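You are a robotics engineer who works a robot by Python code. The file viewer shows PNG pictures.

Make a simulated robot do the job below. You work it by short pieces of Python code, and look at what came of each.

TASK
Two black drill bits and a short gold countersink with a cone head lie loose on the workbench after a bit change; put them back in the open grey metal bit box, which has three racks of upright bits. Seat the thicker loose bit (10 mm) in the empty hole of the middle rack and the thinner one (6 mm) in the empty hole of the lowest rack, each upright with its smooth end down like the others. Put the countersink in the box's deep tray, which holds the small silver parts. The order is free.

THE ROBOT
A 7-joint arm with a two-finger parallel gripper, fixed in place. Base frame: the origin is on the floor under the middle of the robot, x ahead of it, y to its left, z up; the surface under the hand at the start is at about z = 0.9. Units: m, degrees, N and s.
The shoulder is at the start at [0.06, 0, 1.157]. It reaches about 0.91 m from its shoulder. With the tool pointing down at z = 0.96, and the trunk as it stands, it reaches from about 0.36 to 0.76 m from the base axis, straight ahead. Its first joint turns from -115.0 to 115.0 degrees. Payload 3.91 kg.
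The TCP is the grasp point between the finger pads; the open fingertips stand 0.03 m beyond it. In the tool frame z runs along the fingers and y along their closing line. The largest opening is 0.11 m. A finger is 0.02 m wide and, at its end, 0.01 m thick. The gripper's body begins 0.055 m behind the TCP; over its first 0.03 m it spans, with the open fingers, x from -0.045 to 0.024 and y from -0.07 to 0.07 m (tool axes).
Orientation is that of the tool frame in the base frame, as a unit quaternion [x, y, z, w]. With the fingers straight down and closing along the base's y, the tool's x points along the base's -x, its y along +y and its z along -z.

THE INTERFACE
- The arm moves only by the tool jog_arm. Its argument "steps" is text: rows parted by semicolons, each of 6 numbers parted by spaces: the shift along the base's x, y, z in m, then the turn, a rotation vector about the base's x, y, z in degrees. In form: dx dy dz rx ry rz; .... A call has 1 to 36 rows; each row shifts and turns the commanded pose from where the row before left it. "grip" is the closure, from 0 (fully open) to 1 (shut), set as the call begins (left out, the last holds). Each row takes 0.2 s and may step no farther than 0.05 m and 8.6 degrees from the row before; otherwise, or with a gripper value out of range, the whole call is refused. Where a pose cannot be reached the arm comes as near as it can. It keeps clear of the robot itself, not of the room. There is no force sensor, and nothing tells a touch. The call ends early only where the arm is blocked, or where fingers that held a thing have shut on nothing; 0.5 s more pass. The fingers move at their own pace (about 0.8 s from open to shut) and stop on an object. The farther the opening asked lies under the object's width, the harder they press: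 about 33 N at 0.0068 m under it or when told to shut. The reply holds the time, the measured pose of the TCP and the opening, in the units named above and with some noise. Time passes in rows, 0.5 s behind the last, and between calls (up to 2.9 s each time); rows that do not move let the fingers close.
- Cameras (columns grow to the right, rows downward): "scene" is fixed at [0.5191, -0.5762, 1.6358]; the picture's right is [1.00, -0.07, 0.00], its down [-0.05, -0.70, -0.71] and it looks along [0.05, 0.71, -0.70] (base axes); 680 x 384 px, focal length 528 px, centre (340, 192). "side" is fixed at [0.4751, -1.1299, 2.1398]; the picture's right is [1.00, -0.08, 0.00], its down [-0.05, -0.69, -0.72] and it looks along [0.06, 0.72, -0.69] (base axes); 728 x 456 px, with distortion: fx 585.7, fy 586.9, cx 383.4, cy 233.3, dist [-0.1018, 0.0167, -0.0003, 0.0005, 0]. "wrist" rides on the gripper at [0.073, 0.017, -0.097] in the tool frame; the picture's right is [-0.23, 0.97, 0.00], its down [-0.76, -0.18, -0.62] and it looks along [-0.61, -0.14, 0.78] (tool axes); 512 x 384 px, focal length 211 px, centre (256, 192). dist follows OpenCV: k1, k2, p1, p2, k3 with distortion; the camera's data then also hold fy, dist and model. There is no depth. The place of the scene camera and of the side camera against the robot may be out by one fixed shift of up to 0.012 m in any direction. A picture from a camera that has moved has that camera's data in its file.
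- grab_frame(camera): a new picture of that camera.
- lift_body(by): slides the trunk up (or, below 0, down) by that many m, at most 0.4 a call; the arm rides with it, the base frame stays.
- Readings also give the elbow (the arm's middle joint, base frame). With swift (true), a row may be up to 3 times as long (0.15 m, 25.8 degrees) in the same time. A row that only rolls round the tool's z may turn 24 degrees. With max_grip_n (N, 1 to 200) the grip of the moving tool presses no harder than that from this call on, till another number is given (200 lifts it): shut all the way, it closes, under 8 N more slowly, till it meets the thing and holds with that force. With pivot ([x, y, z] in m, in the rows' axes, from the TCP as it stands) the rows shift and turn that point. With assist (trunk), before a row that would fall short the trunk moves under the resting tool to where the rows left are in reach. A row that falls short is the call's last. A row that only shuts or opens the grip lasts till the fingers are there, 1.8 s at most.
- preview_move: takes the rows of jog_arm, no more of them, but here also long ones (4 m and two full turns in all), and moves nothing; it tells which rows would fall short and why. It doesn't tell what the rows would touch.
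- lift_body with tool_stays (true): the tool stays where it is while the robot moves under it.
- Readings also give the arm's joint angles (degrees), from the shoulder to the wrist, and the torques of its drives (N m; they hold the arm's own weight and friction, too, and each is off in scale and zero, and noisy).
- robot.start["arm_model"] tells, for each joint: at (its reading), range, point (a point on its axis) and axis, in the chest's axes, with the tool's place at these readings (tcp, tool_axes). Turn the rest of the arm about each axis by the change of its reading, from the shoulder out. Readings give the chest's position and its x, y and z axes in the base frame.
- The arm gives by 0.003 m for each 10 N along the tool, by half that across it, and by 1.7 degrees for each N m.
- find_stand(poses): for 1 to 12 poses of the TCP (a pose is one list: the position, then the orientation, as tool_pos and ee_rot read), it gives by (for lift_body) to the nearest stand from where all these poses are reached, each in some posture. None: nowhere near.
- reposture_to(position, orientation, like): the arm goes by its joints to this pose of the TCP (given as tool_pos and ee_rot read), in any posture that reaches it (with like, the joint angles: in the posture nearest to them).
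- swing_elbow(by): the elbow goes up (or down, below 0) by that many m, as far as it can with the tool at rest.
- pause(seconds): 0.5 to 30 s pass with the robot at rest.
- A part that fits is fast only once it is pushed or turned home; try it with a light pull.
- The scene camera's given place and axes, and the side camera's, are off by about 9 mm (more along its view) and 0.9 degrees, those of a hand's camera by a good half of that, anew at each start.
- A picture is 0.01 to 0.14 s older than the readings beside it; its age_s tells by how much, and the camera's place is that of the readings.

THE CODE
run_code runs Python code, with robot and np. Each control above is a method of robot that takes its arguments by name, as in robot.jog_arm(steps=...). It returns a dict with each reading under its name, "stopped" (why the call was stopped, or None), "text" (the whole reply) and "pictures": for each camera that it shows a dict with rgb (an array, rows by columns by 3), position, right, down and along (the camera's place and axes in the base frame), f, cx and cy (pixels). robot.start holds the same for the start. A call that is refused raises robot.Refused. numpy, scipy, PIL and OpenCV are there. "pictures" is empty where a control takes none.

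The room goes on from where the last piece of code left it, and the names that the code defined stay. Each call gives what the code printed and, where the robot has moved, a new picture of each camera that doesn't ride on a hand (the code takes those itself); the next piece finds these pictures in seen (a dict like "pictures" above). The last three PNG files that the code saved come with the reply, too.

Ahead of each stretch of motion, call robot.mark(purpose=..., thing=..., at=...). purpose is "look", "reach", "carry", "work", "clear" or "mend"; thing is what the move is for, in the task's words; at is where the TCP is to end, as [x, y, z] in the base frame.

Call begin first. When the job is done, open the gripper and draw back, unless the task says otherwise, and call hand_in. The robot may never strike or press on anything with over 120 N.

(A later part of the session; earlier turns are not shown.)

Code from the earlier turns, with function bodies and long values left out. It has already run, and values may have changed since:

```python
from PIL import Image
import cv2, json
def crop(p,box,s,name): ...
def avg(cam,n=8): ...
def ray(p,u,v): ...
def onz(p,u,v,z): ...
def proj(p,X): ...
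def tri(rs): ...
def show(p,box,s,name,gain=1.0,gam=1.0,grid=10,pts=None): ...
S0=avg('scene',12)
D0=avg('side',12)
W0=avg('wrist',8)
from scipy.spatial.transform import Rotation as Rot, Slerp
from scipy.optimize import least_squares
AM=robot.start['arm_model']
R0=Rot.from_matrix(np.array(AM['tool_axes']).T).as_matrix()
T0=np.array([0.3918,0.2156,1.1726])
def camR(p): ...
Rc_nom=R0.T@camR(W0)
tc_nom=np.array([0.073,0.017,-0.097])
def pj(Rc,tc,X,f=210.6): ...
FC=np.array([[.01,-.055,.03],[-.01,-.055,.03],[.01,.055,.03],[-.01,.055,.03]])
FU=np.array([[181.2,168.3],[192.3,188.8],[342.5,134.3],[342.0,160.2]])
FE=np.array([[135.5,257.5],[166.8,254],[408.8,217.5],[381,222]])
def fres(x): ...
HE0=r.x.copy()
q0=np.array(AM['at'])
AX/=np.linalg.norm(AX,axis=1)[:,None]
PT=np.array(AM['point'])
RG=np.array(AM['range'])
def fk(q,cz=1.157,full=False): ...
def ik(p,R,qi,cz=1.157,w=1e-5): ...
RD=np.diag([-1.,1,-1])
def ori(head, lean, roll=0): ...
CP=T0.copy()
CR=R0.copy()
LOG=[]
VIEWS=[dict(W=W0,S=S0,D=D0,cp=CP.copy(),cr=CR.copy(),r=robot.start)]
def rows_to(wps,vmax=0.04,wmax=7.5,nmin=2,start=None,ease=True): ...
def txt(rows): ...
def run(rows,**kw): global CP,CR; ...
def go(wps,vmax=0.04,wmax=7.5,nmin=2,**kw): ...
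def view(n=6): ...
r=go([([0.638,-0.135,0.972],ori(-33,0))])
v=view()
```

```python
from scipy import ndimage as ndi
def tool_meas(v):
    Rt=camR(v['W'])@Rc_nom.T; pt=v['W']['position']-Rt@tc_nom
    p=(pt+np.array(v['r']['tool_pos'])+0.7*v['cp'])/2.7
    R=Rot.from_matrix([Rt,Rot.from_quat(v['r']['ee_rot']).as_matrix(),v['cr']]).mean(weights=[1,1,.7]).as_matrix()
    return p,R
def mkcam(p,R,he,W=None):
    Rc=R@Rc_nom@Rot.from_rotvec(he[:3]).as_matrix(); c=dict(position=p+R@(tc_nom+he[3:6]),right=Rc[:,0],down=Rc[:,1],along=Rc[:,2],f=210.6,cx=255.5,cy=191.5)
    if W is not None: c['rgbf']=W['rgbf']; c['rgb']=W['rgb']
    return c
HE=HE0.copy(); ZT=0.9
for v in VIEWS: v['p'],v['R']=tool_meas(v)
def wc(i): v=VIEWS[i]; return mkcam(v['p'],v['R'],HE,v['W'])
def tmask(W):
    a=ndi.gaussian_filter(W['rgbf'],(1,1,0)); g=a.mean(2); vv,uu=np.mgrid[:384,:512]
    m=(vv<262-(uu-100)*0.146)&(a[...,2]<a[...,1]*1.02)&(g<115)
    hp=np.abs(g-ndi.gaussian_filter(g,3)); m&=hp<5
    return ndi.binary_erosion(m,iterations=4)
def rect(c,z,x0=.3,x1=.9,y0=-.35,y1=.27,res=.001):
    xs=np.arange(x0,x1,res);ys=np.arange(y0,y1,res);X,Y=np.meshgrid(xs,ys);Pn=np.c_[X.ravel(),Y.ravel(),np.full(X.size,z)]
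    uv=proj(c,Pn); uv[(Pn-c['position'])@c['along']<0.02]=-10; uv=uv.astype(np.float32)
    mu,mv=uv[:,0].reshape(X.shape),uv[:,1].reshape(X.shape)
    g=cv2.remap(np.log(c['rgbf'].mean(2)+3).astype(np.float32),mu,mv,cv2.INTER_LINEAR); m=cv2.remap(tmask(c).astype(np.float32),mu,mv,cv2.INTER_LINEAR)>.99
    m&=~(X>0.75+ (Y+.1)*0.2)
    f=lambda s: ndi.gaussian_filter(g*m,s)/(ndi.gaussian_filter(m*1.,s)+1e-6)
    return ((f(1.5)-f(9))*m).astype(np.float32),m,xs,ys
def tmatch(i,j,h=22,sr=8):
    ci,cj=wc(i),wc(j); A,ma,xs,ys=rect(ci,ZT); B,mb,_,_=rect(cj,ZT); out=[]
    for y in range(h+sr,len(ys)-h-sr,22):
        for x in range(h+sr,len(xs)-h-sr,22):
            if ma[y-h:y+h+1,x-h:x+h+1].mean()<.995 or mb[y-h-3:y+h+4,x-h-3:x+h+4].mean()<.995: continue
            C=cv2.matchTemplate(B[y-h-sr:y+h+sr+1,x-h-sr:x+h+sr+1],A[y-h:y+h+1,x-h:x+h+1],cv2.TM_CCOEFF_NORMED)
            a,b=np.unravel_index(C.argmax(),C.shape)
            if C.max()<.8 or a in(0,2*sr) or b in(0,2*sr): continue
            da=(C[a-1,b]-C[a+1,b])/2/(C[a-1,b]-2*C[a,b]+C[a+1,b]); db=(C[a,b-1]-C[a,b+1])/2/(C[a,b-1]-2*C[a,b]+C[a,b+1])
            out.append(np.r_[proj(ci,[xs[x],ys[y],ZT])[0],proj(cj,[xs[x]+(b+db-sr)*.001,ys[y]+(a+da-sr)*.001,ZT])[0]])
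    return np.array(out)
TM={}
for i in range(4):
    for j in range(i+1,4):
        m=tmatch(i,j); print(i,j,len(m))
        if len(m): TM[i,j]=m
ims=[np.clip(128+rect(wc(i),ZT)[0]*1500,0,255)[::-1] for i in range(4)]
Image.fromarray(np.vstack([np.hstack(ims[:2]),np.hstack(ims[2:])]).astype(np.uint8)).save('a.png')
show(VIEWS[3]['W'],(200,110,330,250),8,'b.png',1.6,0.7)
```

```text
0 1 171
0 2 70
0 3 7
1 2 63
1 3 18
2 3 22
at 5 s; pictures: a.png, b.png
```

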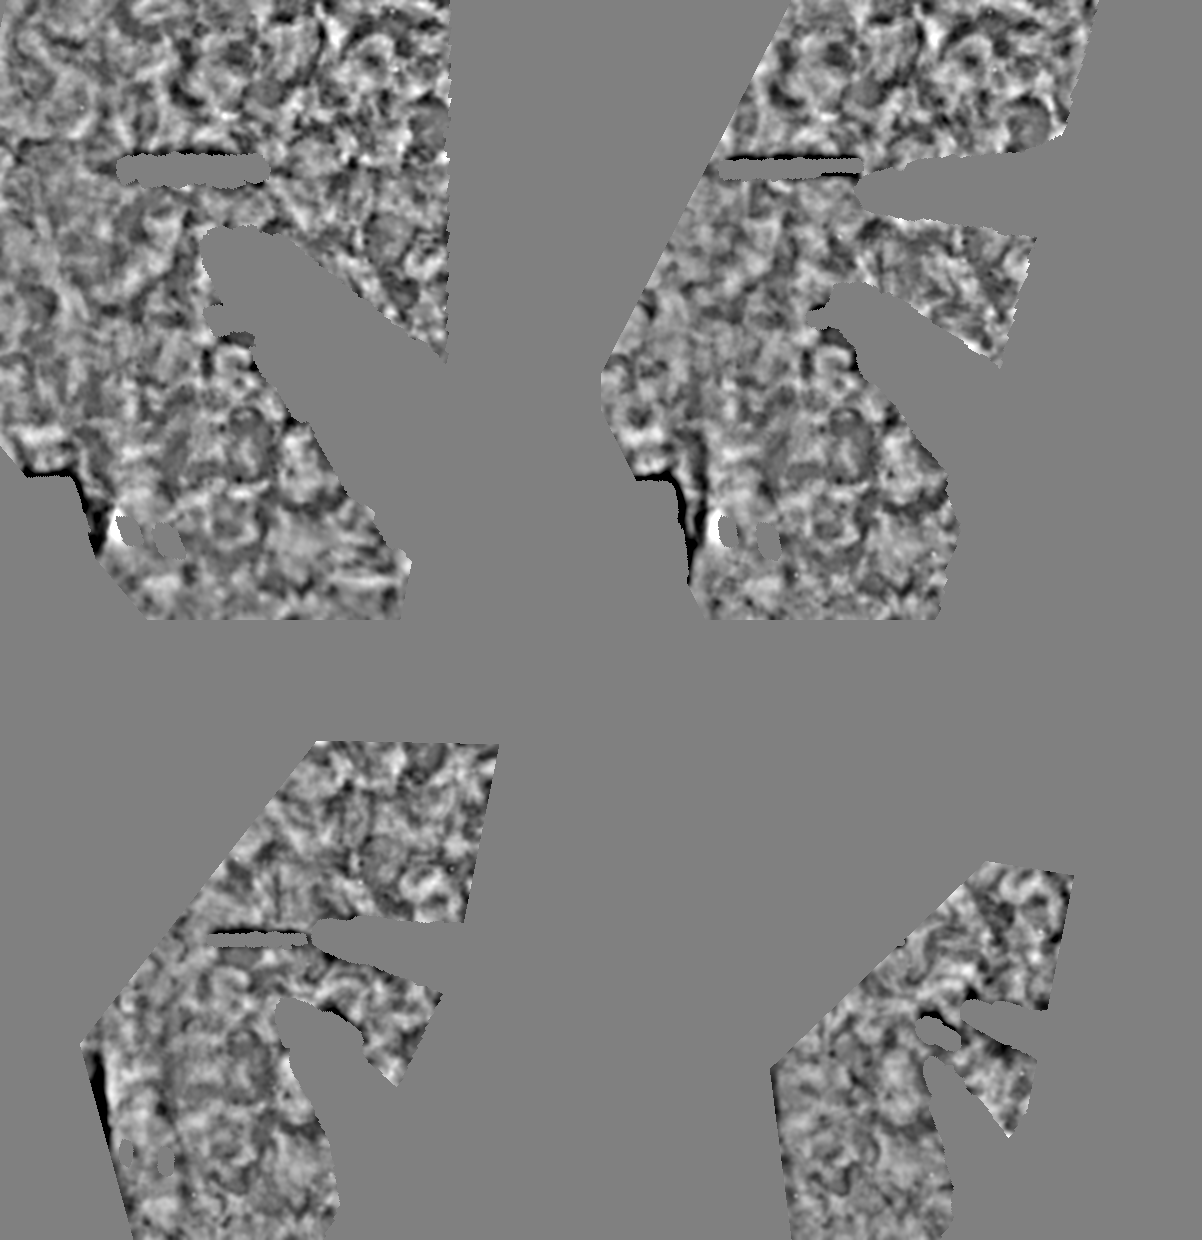

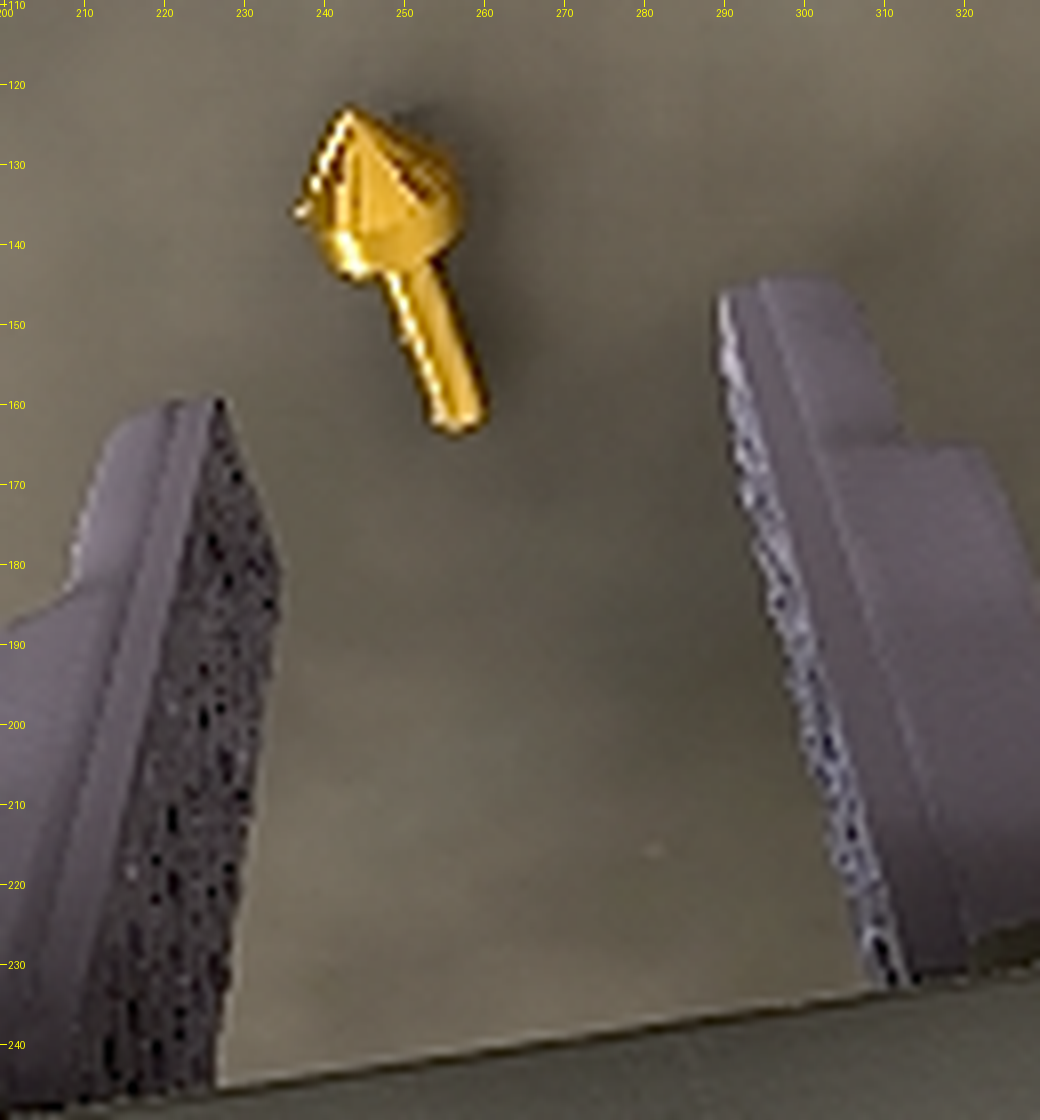

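```python
def onzv(c,uv,z):
    uv=np.atleast_2d(uv); d=c['along']+np.outer((uv[:,0]-c['cx'])/c['f'],c['right'])+np.outer((uv[:,1]-c['cy'])/c['f'],c['down'])
    return c['position']+d*((z-c['position'][2])/d[:,2])[:,None]
FOBS=[(1,-.055,181.2,168.3),(-1,-.055,192.3,188.8),(1,.055,342.5,134.3),(-1,.055,342.0,160.2),(1,-.0209,227.0,158.8),(-1,-.0209,234.7,181),(1,.0209,289.5,145.6)]
FEDG=[(1,-.055,135.5,257.5),(-1,-.055,166.8,254),(1,.055,408.8,217.5),(-1,.055,381,222),(-1,-.0209,226.3,245.5),(1,.0209,313.8,232.5)]
def fres2(he,fp):
    Rc=Rc_nom@Rot.from_rotvec(he[:3]).as_matrix(); tc=tc_nom+he[3:6]; o=[]
    P=lambda s,y,dz=0:[s*(.01+fp[0]),y+np.sign(y)*fp[1],.03+fp[2]-dz]
    for s,y,u,v in FOBS: o+=list(pj(Rc,tc,P(s,y))[0]-[u,v])
    for s,y,u,v in FEDG:
        a=pj(Rc,tc,P(s,y))[0];d=pj(Rc,tc,P(s,y,.06))[0]-a;d/=np.linalg.norm(d);e=np.array([u,v])-a;o.append(d[0]*e[1]-d[1]*e[0])
    return np.array(o)
PTS={}   # name -> list of (view,u,v)
def BA(verbose=True):
    global HE,ZT,FP,X3
    n=len(VIEWS); M=[tool_meas(v) for v in VIEWS]; names=list(PTS)
    for v,m in zip(VIEWS,M):
        if 'p' not in v: v['p'],v['R']=m
    Xi=[tri([ray(wc(i),u,v) for i,u,v in PTS[k]])[0] for k in names]
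    def un(x):
        d=x[10:10+6*n].reshape(n,6); return [(M[i][0]+d[i,:3],Rot.from_rotvec(d[i,3:]).as_matrix()@M[i][1]) for i in range(n)],d
    def f(x):
        ps,d=un(x); cs=[mkcam(p,R,x[:6]) for p,R in ps]
        o=[fres2(x[:6],x[7:10])/.4,x[:3]/.006,x[3:6]/.003,x[7:10]/[.0006,.0004,.0004],(d[:,:3]/.0007).ravel(),(d[:,3:]/.002).ravel()]
        for (i,j),m in TM.items():
            e=(onzv(cs[i],m[:,:2],x[6])-onzv(cs[j],m[:,2:],x[6]))[:,:2].ravel()/.0006; o.append(np.sign(e)*np.sqrt(np.log1p(e*e)))
        for k,X in zip(names,x[10+6*n:].reshape(-1,3)):
            for i,u,v in PTS[k]: o.append((proj(cs[i],X)[0]-[u,v])/.5)
        return np.concatenate(o)
    r=least_squares(f,np.r_[HE,ZT,0,0,0,np.zeros(6*n),np.ravel(Xi)],x_scale=.001)
    sd=np.sqrt(np.diag(np.linalg.inv(r.jac.T@r.jac))); HE=r.x[:6];ZT=r.x[6];FP=r.x[7:10]
    for v,(p,R) in zip(VIEWS,un(r.x)[0]): v['p'],v['R']=p,R
    X3=dict(zip(names,r.x[10+6*n:].reshape(-1,3)))
    print('HE',np.degrees(HE[:3]),HE[3:]*1e3,'ZT %.4f +-%.4f'%(ZT,sd[6]),'FP',FP*1e3,'cost',r.cost,len(r.fun))
    if verbose:
        print(fres2(HE,FP).round(1))
        for i,v in enumerate(VIEWS): print(i,'vs cmd',((v['p']-v['cp'])*1e3).round(1),np.degrees(Rot.from_matrix(v['R']@v['cr'].T).as_rotvec()).round(2))
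BA()
for k in list(TM): TM[k]=tmatch(*k)
BA()
c=wc(3)
print(onzv(c,[243,123],ZT+.009),onzv(c,[247.5,135],ZT+.007),onzv(c,[256.5,161],ZT+.003))
print(np.linalg.norm(onzv(c,[250.5,153.5],ZT+.004)-onzv(c,[257.5,151.5],ZT+.004)),np.linalg.norm(onzv(c,[238,137],ZT+.007)-onzv(c,[257.3,133],ZT+.007)))
show(VIEWS[1]['W'],(240,10,340,150),8,'a.png',2,0.7)
show(VIEWS[2]['W'],(200,50,300,150),10,'b.png',2,0.7)
```

```text
HE [ 0.3572 -0.0893  0.0042] [ 2.3848 -2.6624 -1.4316] ZT 0.8999 +-0.0009 FP [-0.4129  0.7423  0.0253] cost 91.60616383279573 755
[ 0.3  0.1  0.1  0.3 -0.   0.1 -0.1 -0.1 -0.   0.   0.3 -0.1 -0.2  0.1
 -0.5  0.4 -0.1  0.5 -0.1 -0.3]
0 vs cmd [ 0.2  0.1 -0.1] [-0.07  0.03 -0.03]
1 vs cmd [ 1.2 -1.6  0.8] [ 0.18  0.22 -0.01]
2 vs cmd [-0.6  0.3 -0.1] [ 0.01 -0.08  0.07]
3 vs cmd [-0.7  0.2 -0.1] [ 0.18 -0.13 -0.03]
HE [ 0.3496 -0.0729  0.0111] [ 2.3982 -2.695  -1.4042] ZT 0.8998 +-0.0009 FP [-0.4139  0.7371  0.0249] cost 88.80526520622332 757
[ 0.2  0.1  0.1  0.3 -0.   0.1 -0.1 -0.1 -0.   0.   0.2 -0.1 -0.2  0.1
 -0.5  0.4 -0.1  0.5 -0.1 -0.3]
0 vs cmd [ 0.2  0.1 -0.1] [-0.07  0.04 -0.03]
1 vs cmd [ 1.2 -1.7  0.8] [ 0.19  0.23 -0.  ]
2 vs cmd [-0.6  0.3 -0.1] [ 0.03 -0.08  0.08]
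3 vs cmd [-0.7  0.3 -0.1] [ 0.17 -0.15 -0.05]
[[ 0.6159 -0.1312  0.9088]] [[ 0.6256 -0.1367  0.9068]] [[ 0.6493 -0.1507  0.9028]]
0.006452773038128229 0.016180351257599673
at 5 s; pictures: a.png, b.png
```

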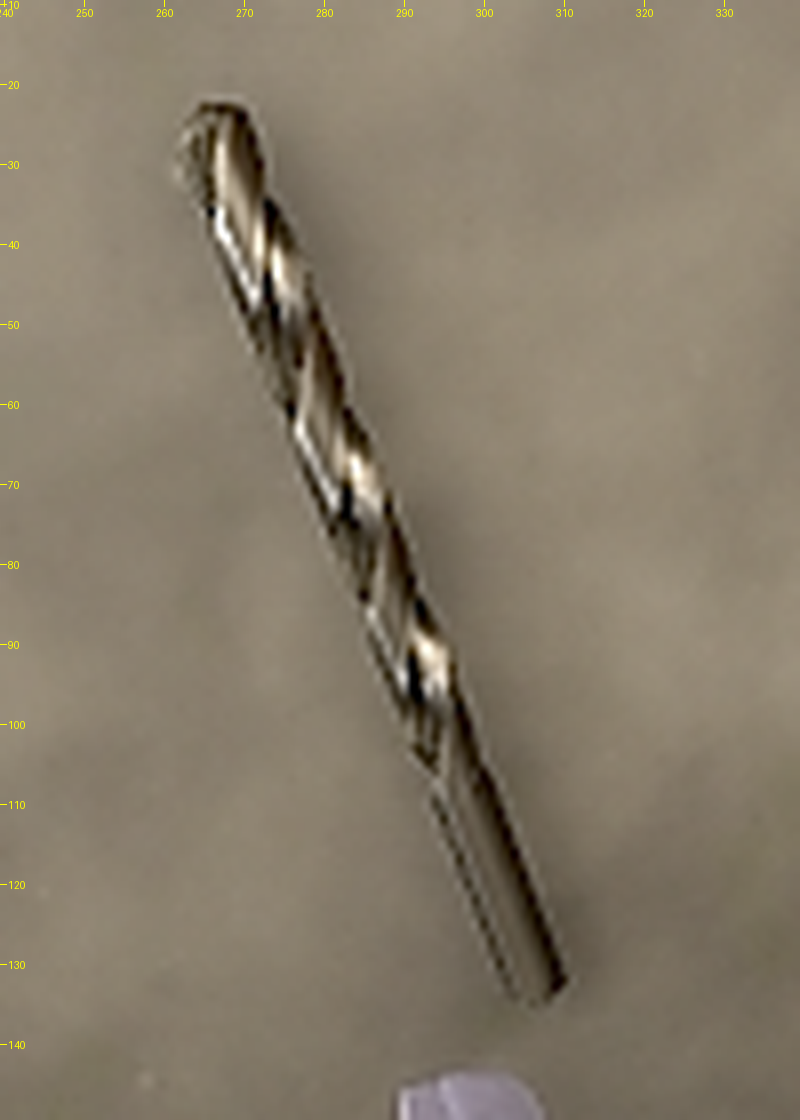

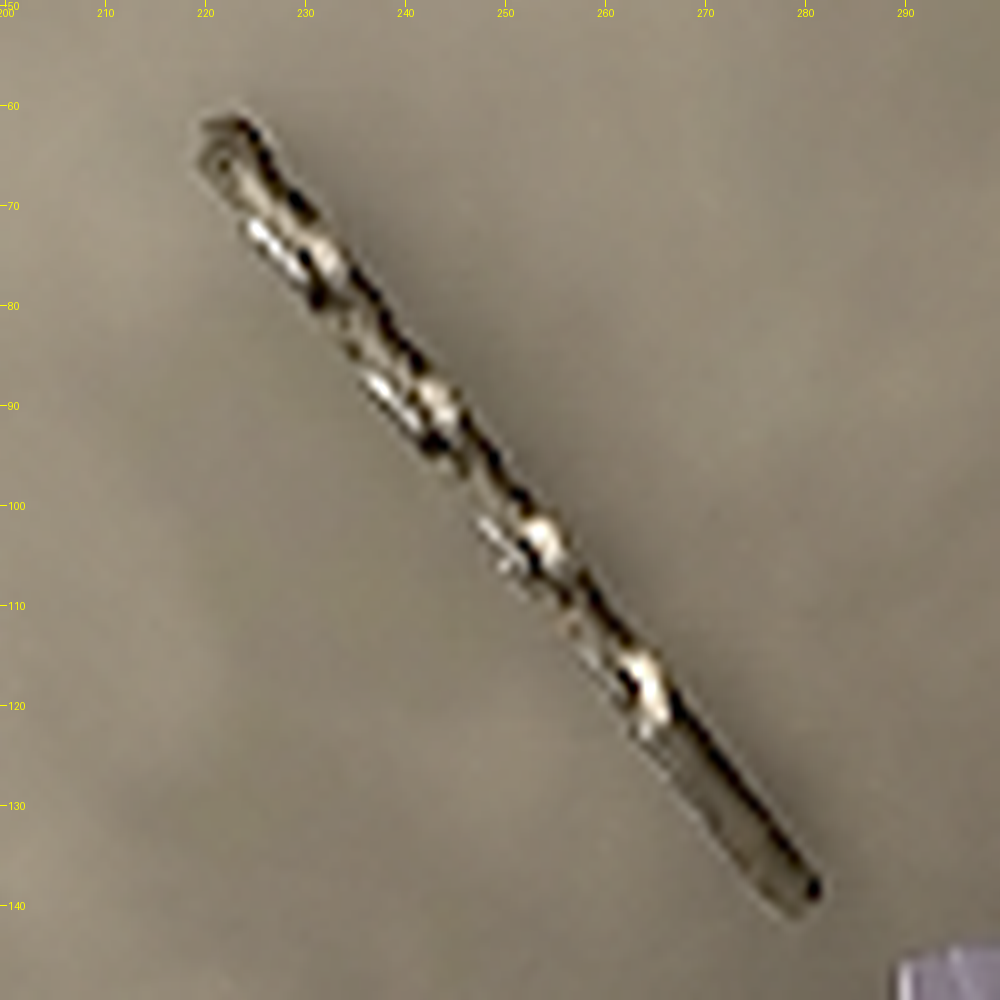

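```python
B10=[onzv(wc(1),[265.3,22.5],.905)[0],onzv(wc(1),[306.5,133],.905)[0]]; B6=[onzv(wc(2),[220,61.8],.903)[0],onzv(wc(2),[279,138.8],.903)[0]]
print(B10,np.linalg.norm(B10[1]-B10[0]),B6,np.linalg.norm(B6[1]-B6[0]))
robot.mark(purpose='reach',thing='countersink',at=[0.6415,-0.1461,0.9313])
r=go([([0.6415,-0.1461,0.948],ori(-30.6,0)),([0.6415,-0.1461,0.9313],ori(-30.6,0))],vmax=0.018,grip=0.75)
r=run([np.zeros(6)],grip=1.0)
v=view(); show(v['W'],(180,100,340,250),6,'a.png',1.6,0.7)
```

```text
[array([0.4179, 0.1008, 0.905 ]), array([0.5491, 0.0999, 0.905 ])] 0.13126764042207084 [array([ 0.5073, -0.0499,  0.903 ]), array([ 0.5987, -0.0497,  0.903 ])] 0.09138931312339436
stopped None t 5.9 cmd [ 0.6415 -0.1461  0.9313] err mm [0.5 1.6 0.1] rot err [ 0.0803 -0.1408 -0.1415] open 0.0278 
 q [6.0, 59.4, -14.5, 76.0, 17.4, 46.7, 5.1] tau [-0.99, -24.34, -2.48, -3.74, 0.02, -0.14, 0.25] chest [0.0014, 0.0013, 1.1562]
stopped None t 6.4 cmd [ 0.6415 -0.1461  0.9313] err mm [0.8 1.7 0. ] rot err [ 0.0803 -0.1408 -0.1415] open 0.0044 
 q [6.0, 59.4, -14.5, 75.9, 17.4, 46.7, 5.2] tau [-0.91, -23.46, -2.24, -3.55, 0.0, 0.04, 0.22] chest [0.0014, 0.0012, 1.1562]
view 4 cam-implied tcp err mm [0.0926 0.6349 0.183 ] [ 0.1857 -0.0536 -0.1979]
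at 6 s; pictures: scene, side, a.png
```

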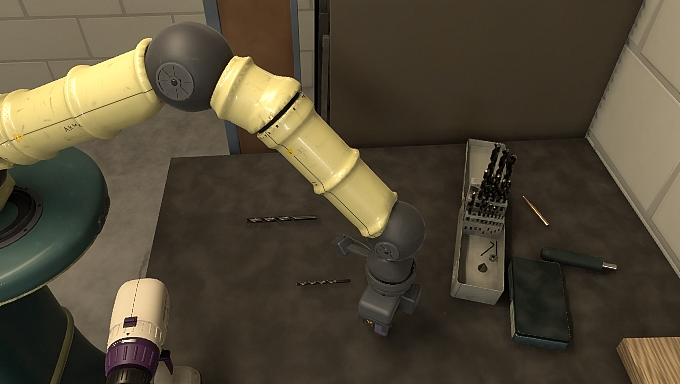

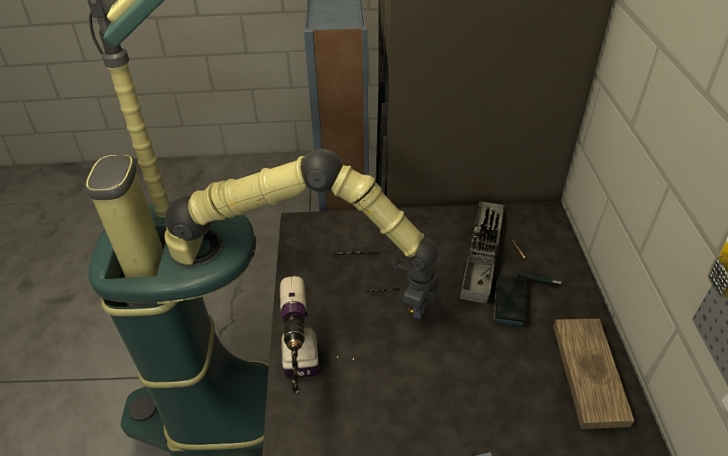

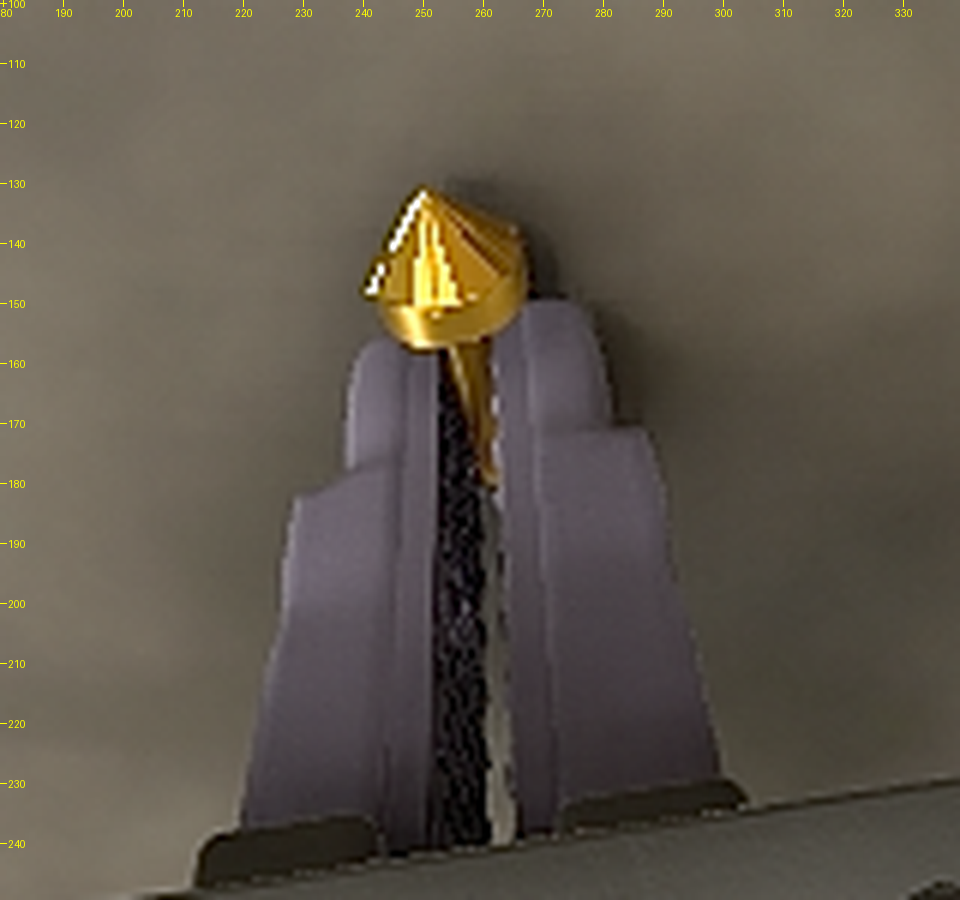

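```python
def adj(p,x):
    R=Rot.from_rotvec(x[:3]).as_matrix()@camR(p); c=dict(p); c.update(position=p['position']+x[3:],right=R[:,0],down=R[:,1],along=R[:,2],cx=p['cx']-.5,cy=p['cy']-.5); return c
SO=[(B10[0],(246.5,220.5)),(B10[1],(316.3,217)),(B6[0],(296,283.8)),(B6[1],(350.3,280.3)),([0.6493,-0.1507,0.9028],(388,330)),
    (T0+[-.01,-.064,-.03],(208.3,100)),(T0+[.01,-.064,-.03],(220,99.5)),(T0+[.01,.055,-.03],(225.7,60.5))]
DO=[(B10[0],(333.5,253)),(B10[1],(377.7,251.3)),(B6[0],(365.8,290.5)),(B6[1],(399.3,288.7)),([0.6493,-0.1507,0.9028],(421.5,316.3))]
def fitcam(p,obs,x0=np.zeros(6)):
    X=np.array([o[0] for o in obs]);U=np.array([o[1] for o in obs])
    def f(x):
        e=(proj(adj(p,x),X)-U).ravel()/.5; return np.r_[np.sign(e)*np.sqrt(2*(np.sqrt(1+e*e)-1)),x[:3]/.012,x[3:]/.012]
    r=least_squares(f,x0); e=proj(adj(p,r.x),X)-U; print(np.degrees(r.x[:3]),r.x[3:],np.median(np.abs(e),0),len(e),e[:8].round(1).tolist()); return r.x
XS=fitcam(S0,SO); XD=fitcam(D0,DO)
def rect2(c,z,x0=.3,x1=.9,y0=-.35,y1=.27,res=.001):
    xs=np.arange(x0,x1,res);ys=np.arange(y0,y1,res);X,Y=np.meshgrid(xs,ys);uv=proj(c,np.c_[X.ravel(),Y.ravel(),np.full(X.size,z)]).astype(np.float32)
    g=cv2.remap(np.log(c['rgbf'].mean(2)+3).astype(np.float32),uv[:,0].reshape(X.shape),uv[:,1].reshape(X.shape),cv2.INTER_LINEAR)
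    return ndi.gaussian_filter(g,1.5)-ndi.gaussian_filter(g,9)
def fmatch(c,h=22,sr=8):
    B=rect2(c,ZT); out=[]
    for i in(0,1,2,3):
        A,ma,xs,ys=rect(wc(i),ZT)
        for y in range(h+sr,len(ys)-h-sr,25):
            for x in range(h+sr,len(xs)-h-sr,25):
                if ma[y-h:y+h+1,x-h:x+h+1].mean()<.995: continue
                C=cv2.matchTemplate(B[y-h-sr:y+h+sr+1,x-h-sr:x+h+sr+1],A[y-h:y+h+1,x-h:x+h+1],cv2.TM_CCOEFF_NORMED); a,b=np.unravel_index(C.argmax(),C.shape)
                if C.max()<.75 or a in(0,2*sr) or b in(0,2*sr): continue
                da=(C[a-1,b]-C[a+1,b])/2/(C[a-1,b]-2*C[a,b]+C[a+1,b]); db=(C[a,b-1]-C[a,b+1])/2/(C[a,b-1]-2*C[a,b]+C[a,b+1])
                out.append(([xs[x],ys[y],ZT],proj(c,[xs[x]+(b+db-sr)*.001,ys[y]+(a+da-sr)*.001,ZT])[0]))
    return out
SO2=fmatch(adj(S0,XS)); DO2=fmatch(adj(D0,XD))
XS=fitcam(S0,SO+SO2,XS); XD=fitcam(D0,DO+DO2,XD)
SC=adj(S0,XS); DC=adj(D0,XD)
show(S0,(440,220,520,310),11,'a.png',1.6,0.7)
show(VIEWS[3]['W'],(360,130,512,270),7,'b.png',1.4,0.8)
show(VIEWS[4]['W'],(360,130,512,270),7,'c.png',1.4,0.8)
```

```text
[ 0.2595 -0.2909 -0.4627] [ 0.0142 -0.0039  0.0032] [0.1888 0.2014] 8 [[-0.1, -0.2], [-0.0, -0.4], [0.1, -0.0], [-0.3, -0.2], [0.3, 0.7], [-0.3, -0.1], [0.5, -0.1], [-0.1, 0.7]]
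[ 0.2842 -0.1011  0.3654] [-0.002   0.0066 -0.0017] [0.131  0.1093] 5 [[-0.1, 0.2], [0.0, -0.2], [0.5, 0.1], [-0.3, 0.0], [-0.1, -0.1]]
[ 0.1017 -0.6534 -0.661 ] [ 0.0087 -0.0033  0.0058] [0.0847 0.0664] 368 [[-0.9, -0.6], [-0.9, -0.6], [-0.5, -0.3], [-1.1, -0.3], [-0.4, 0.5], [-0.4, -0.3], [0.3, -0.3], [-0.5, 0.4]]
[ 0.2567 -0.4246  0.5041] [-0.0054  0.0043  0.001 ] [0.0664 0.0605] 464 [[-0.2, -0.1], [-0.2, -0.2], [0.1, -0.1], [-0.7, 0.0], [-0.8, -0.1], [0.0, -0.0], [0.1, -0.1], [0.2, -0.1]]
at 6 s; pictures: a.png, b.png, c.png
```

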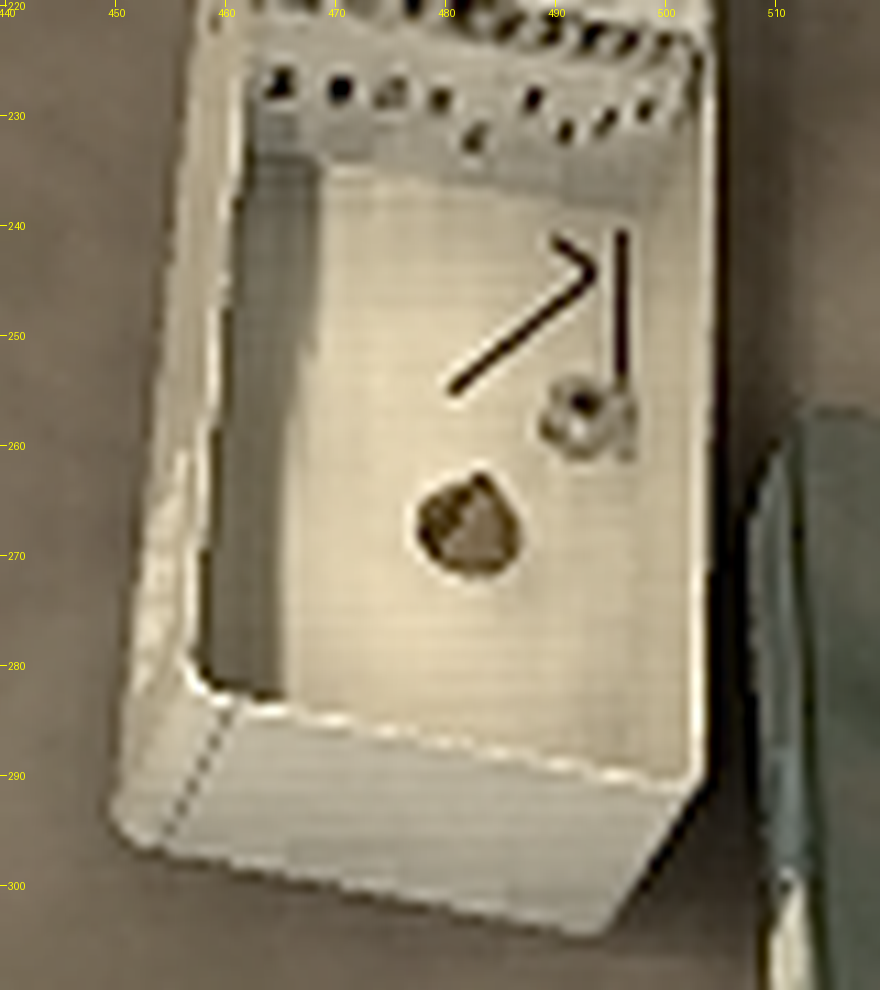

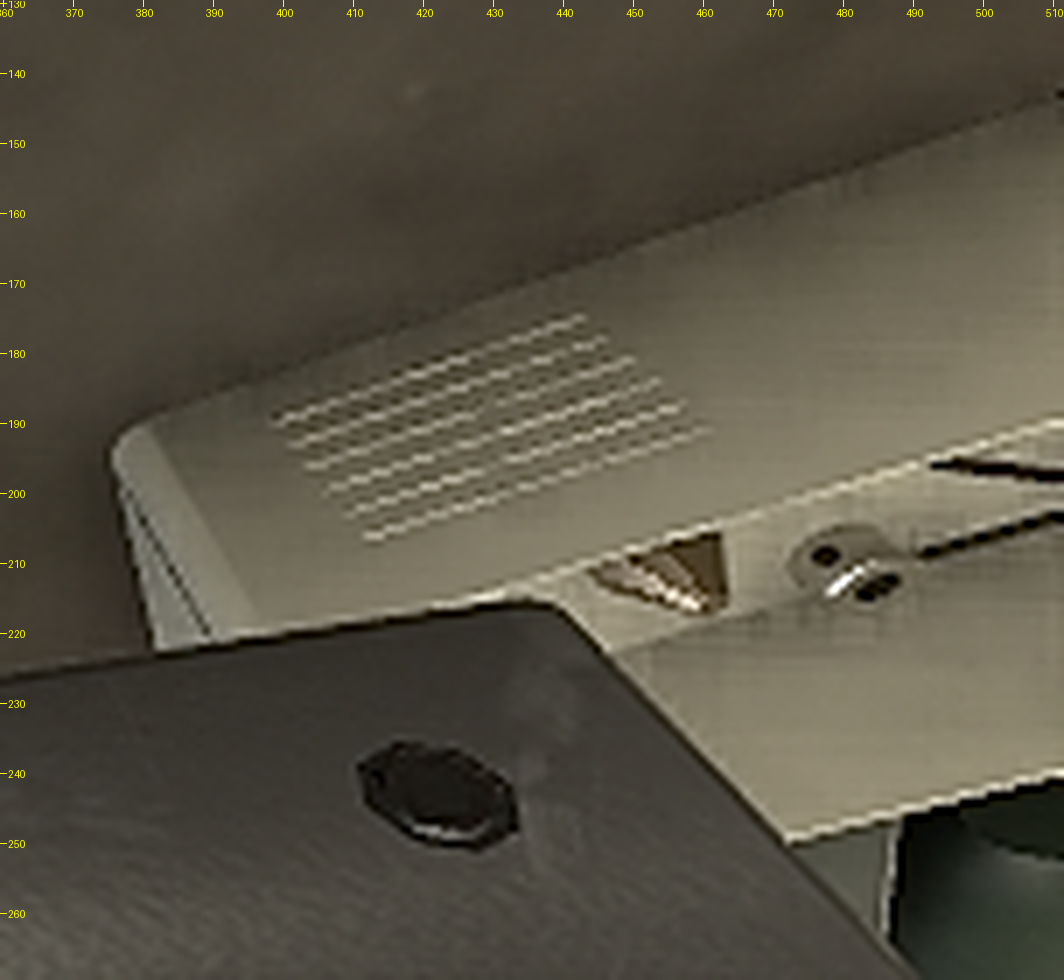

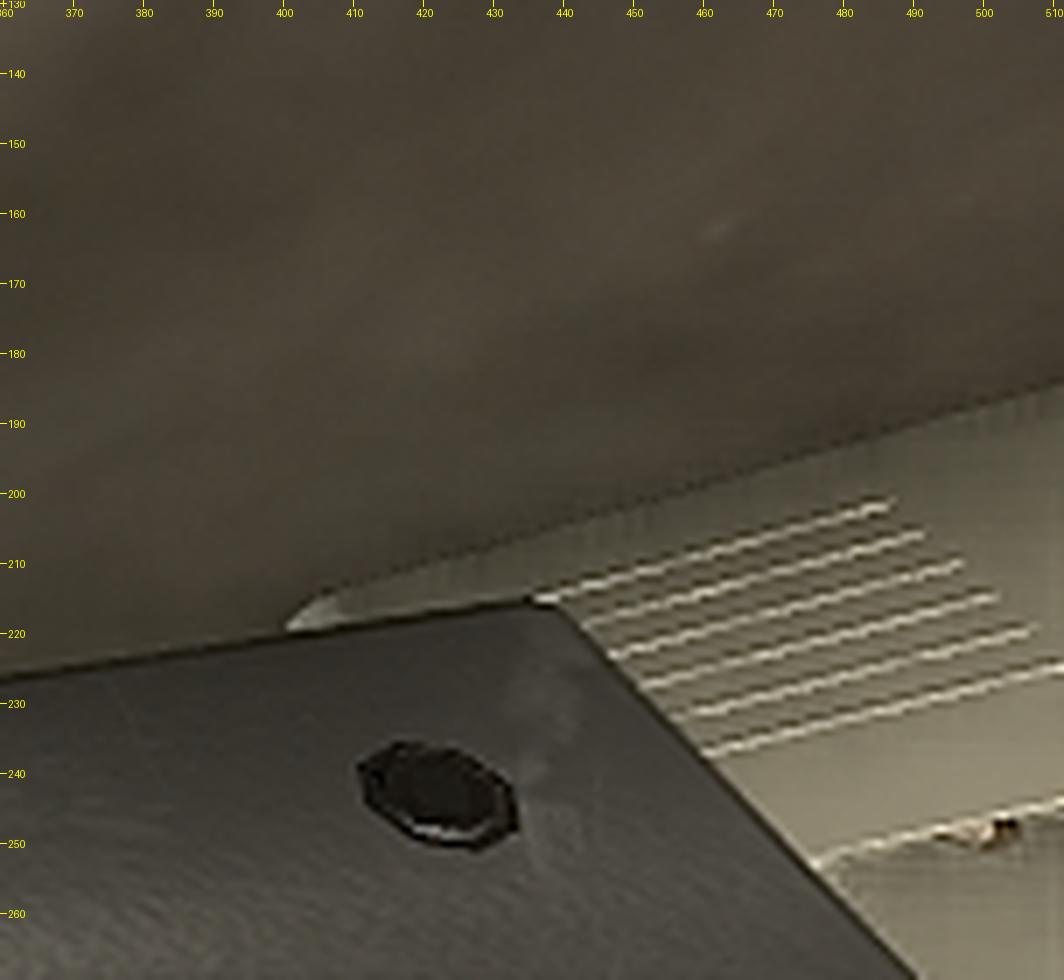

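```python
a=onz(SC,453.5,297,.9);b=onz(SC,493,305,.9);print(a,b,np.degrees(np.arctan2(*(b-a)[[1,0]])))
e=onzv(wc(3),[[380,189.5],[510,142.5]],.9);print(e,np.degrees(np.arctan2(*(e[1]-e[0])[[1,0]])))
for z in(.93,.935,.94,.945): print(z,onz(SC,460.7,283,z),onz(SC,503,291,z),onz(SC,504,225,z),onz(SC,461,230,z),onzv(wc(3),[[435,213],[510,190],[472,249]],z).tolist())
print('cone',tri([ray(SC,483,263),ray(wc(3),462,216.5)]),onz(SC,481.8,268,.905),'collar',onz(SC,492.5,258,.906),'key',onz(SC,480.5,255,.903))
print('rack foot',onz(SC,469,234.5,.902),onz(SC,497,238.5,.902))
for z in(.94,.95,.96): print(z,'h6',onz(SC,473.7,213.4,z),onz(SC,501.8,217,z),'h10',onz(SC,470,197,z+.015))
print('top6.5',tri([ray(SC,473.5,192.3),ray(DC,474.4,235.8)]),'top9.5',tri([ray(SC,485.5,170.3),ray(DC,481.3,222.2)]))
```

```text
[ 0.7691 -0.0956  0.9   ] [ 0.8305 -0.1161  0.9   ] -18.47981726411212
[[ 0.765  -0.0887  0.9   ]
 [ 0.7978  0.0141  0.9   ]] 72.29258320911319
0.93 [ 0.7776 -0.0894  0.93  ] [ 0.8422 -0.1102  0.93  ] [0.888  0.0296 0.93  ] [0.8069 0.0238 0.93  ] [[0.7958553578723973, -0.06524629210961531, 0.93], [0.8130767978276694, -0.011709257709323947, 0.93], [0.8829847788320725, -0.056875110050116744, 0.93]]
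0.935 [ 0.7759 -0.0928  0.935 ] [ 0.84   -0.1135  0.935 ] [0.8854 0.0253 0.935 ] [0.805  0.0196 0.935 ] [[0.7882240362235947, -0.0658392278220847, 0.935], [0.8048318640034937, -0.014209756101029702, 0.935], [0.8722489738373407, -0.05776631694358578, 0.935]]
0.94 [ 0.7741 -0.0963  0.94  ] [ 0.8378 -0.1168  0.94  ] [0.8829 0.0211 0.94  ] [0.803  0.0153 0.94  ] [[0.7805927145747924, -0.0664321635345541, 0.94], [0.7965869301793184, -0.016710254492735402, 0.94], [0.861513168842609, -0.058657523837054776, 0.94]]
0.945 [ 0.7724 -0.0997  0.945 ] [ 0.8356 -0.1201  0.945 ] [0.8804 0.0168 0.945 ] [0.8011 0.0111 0.945 ] [[0.7729613929259899, -0.0670250992470235, 0.945], [0.7883419963551428, -0.01921075288444117, 0.945], [0.8507773638478773, -0.0595487307305238, 0.945]]
cone (array([ 0.8279, -0.0482,  0.9248]), [np.float64(9.584130578364207e-06), np.float64(9.584130578389852e-06)]) [ 0.831 -0.044  0.905] collar [ 0.8557 -0.0247  0.906 ] key [ 0.8375 -0.0141  0.903 ]
rack foot [0.83   0.0355 0.902 ] [0.879  0.0221 0.902 ]
0.94 h6 [0.8363 0.053  0.94  ] [0.8849 0.0404 0.94  ] h10 [0.8339 0.0805 0.955 ]
0.95 h6 [0.8319 0.044  0.95  ] [0.8798 0.0315 0.95  ] h10 [0.8294 0.0709 0.965 ]
0.96 h6 [0.8275 0.035  0.96  ] [0.8747 0.0227 0.96  ] h10 [0.825  0.0613 0.975 ]
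top6.5 (array([0.8163, 0.0341, 1.0143]), [np.float64(2.2527739764294916e-05), np.float64(2.2527739764500023e-05)]) top9.5 (array([0.8352, 0.0518, 1.0479]), [np.float64(0.0003643351800395343), np.float64(0.000364335180039419)])
at 6 s; pictures: none, as the robot has not moved
```

```python
RK=np.array([[0.826,0.033,0.962],[0.824,0.06,0.977],[0.8163,0.0341,1.0143],[0.875,0.022,0.96]])
tip=np.array([0.8151,-0.0795,0.9125]); Rt=ori(-18,22); tcp=tip-0.03*Rt[:,2]; print(tcp)
for p,R in [([.72,-.10,1.02],ori(-10,15)),([.74,-.08,1.03],ori(-5,22)),([.76,-.07,1.03],ori(0,22)),([.79,-.07,1.02],ori(-10,22)),([.80,-.075,1.0],ori(-18,22)),(tcp,Rt),([.79,-.06,1.06],ori(-5,30)),([.77,-.05,1.07],ori(-5,30,-20)),([.77,-.05,1.07],ori(-5,30,-40))]:
    c=mkcam(np.array(p),R,HE); print(c['position'],proj(c,RK).round(0).tolist())
wps=[([.645,-.144,.975],ori(-28,3)),([.70,-.11,1.02],ori(-12,15)),([.755,-.08,1.03],ori(-5,22))]
rows=rows_to(wps)+rows_to([(tcp+[-.004,.001,.06],Rt),(tcp,Rt)],start=(np.array(wps[-1][0]),wps[-1][1]))
print(robot.preview_move(steps=txt(rows))['text'])
```

```text
[ 0.8044 -0.076   0.9403]
[ 0.6257 -0.0688  1.0955] [[426.0, 164.0], [471.0, 165.0], [467.0, 204.0], [405.0, 193.0]]
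[ 0.6349 -0.0564  1.093 ] [[389.0, 146.0], [428.0, 149.0], [419.0, 186.0], [369.0, 174.0]]
[ 0.6532 -0.0557  1.093 ] [[373.0, 143.0], [412.0, 148.0], [402.0, 184.0], [351.0, 172.0]]
[ 0.6873 -0.0374  1.083 ] [[402.0, 107.0], [460.0, 105.0], [448.0, 154.0], [378.0, 150.0]]
[ 0.7029 -0.0284  1.063 ] [[441.0, 92.0], [526.0, 79.0], [515.0, 151.0], [412.0, 145.0]]
[ 0.7073 -0.0294  1.0033] [[522.0, 172.0], [675.0, 177.0], [697.0, 322.0], [458.0, 213.0]]
[ 0.6772 -0.0358  1.1075] [[366.0, 73.0], [411.0, 73.0], [394.0, 114.0], [345.0, 114.0]]
[ 0.6546 -0.0523  1.1173] [[345.0, 119.0], [375.0, 131.0], [357.0, 158.0], [320.0, 144.0]]
[ 0.66   -0.078   1.1217] [[334.0, 146.0], [355.0, 165.0], [337.0, 184.0], [303.0, 161.0]]
every row is in reach
at 6 s; pictures: scene, side
```

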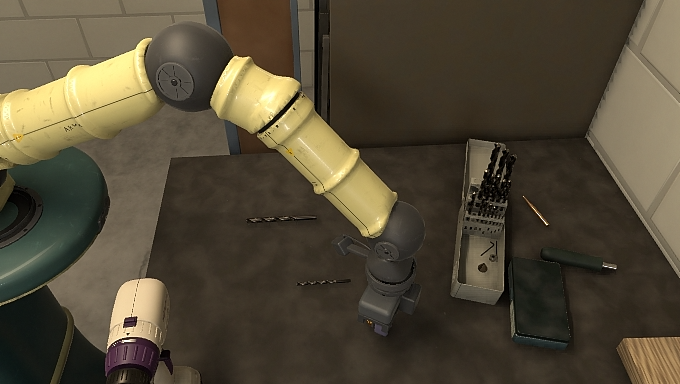

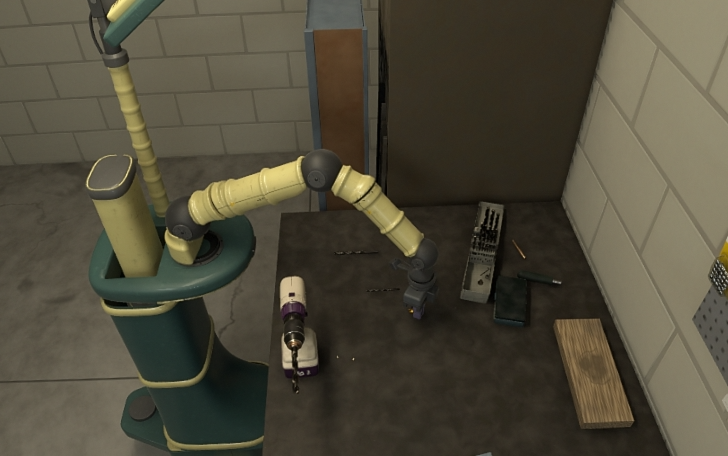

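```python
robot.mark(purpose='carry',thing='countersink',at=tcp.tolist())
r=go([([.647,-.143,.965],ori(-28,3)),([.68,-.12,1.0],ori(-20,13)),([.735,-.095,1.015],ori(-14,20))])
v=view(); show(v['W'],(300,60,512,260),5,'a.png',1.4,0.7)
r=go([([.775,-.08,1.012],ori(-14,22)),([.797,-.075,.998],ori(-14,22))],vmax=.03)
v=view(); show(v['W'],(0,0,512,300),2,'b.png',1.3,0.8,grid=50);show(v['W'],(360,40,512,210),7,'c.png',1.4,0.7)
```

```text
stopped None t 8.1 cmd [ 0.735 -0.095  1.015] err mm [-0.6 -1.5 -2.6] rot err [ 0.1534  0.012  -0.0944] open 0.0002 
 q [1.0, 54.3, -12.3, 71.7, 13.0, 35.2, -1.8] tau [-1.04, -23.42, -1.25, -5.24, 0.07, -0.6, 0.29] chest [0.0014, 0.0011, 1.1562]
view 5 cam-implied tcp err mm [-1.3926 -2.7406 -0.8678] [ 0.0225 -0.0793 -0.0305]
stopped None t 9.4 cmd [ 0.797 -0.075  0.998] err mm [-0.6 -0.1 -0.2] rot err [ 0.0763  0.141  -0.1554] open 0.0002 
 q [-0.4, 65.3, -13.9, 50.9, 12.6, 43.3, 3.5] tau [-1.06, -25.86, -1.67, -5.98, 0.06, -0.48, 0.16] chest [0.0013, 0.0012, 1.1562]
view 6 cam-implied tcp err mm [-0.3635 -1.3429 -0.1828] [ 0.0986  0.1307 -0.0538]
at 9 s; pictures: scene, side, a.png, b.png, c.png
```

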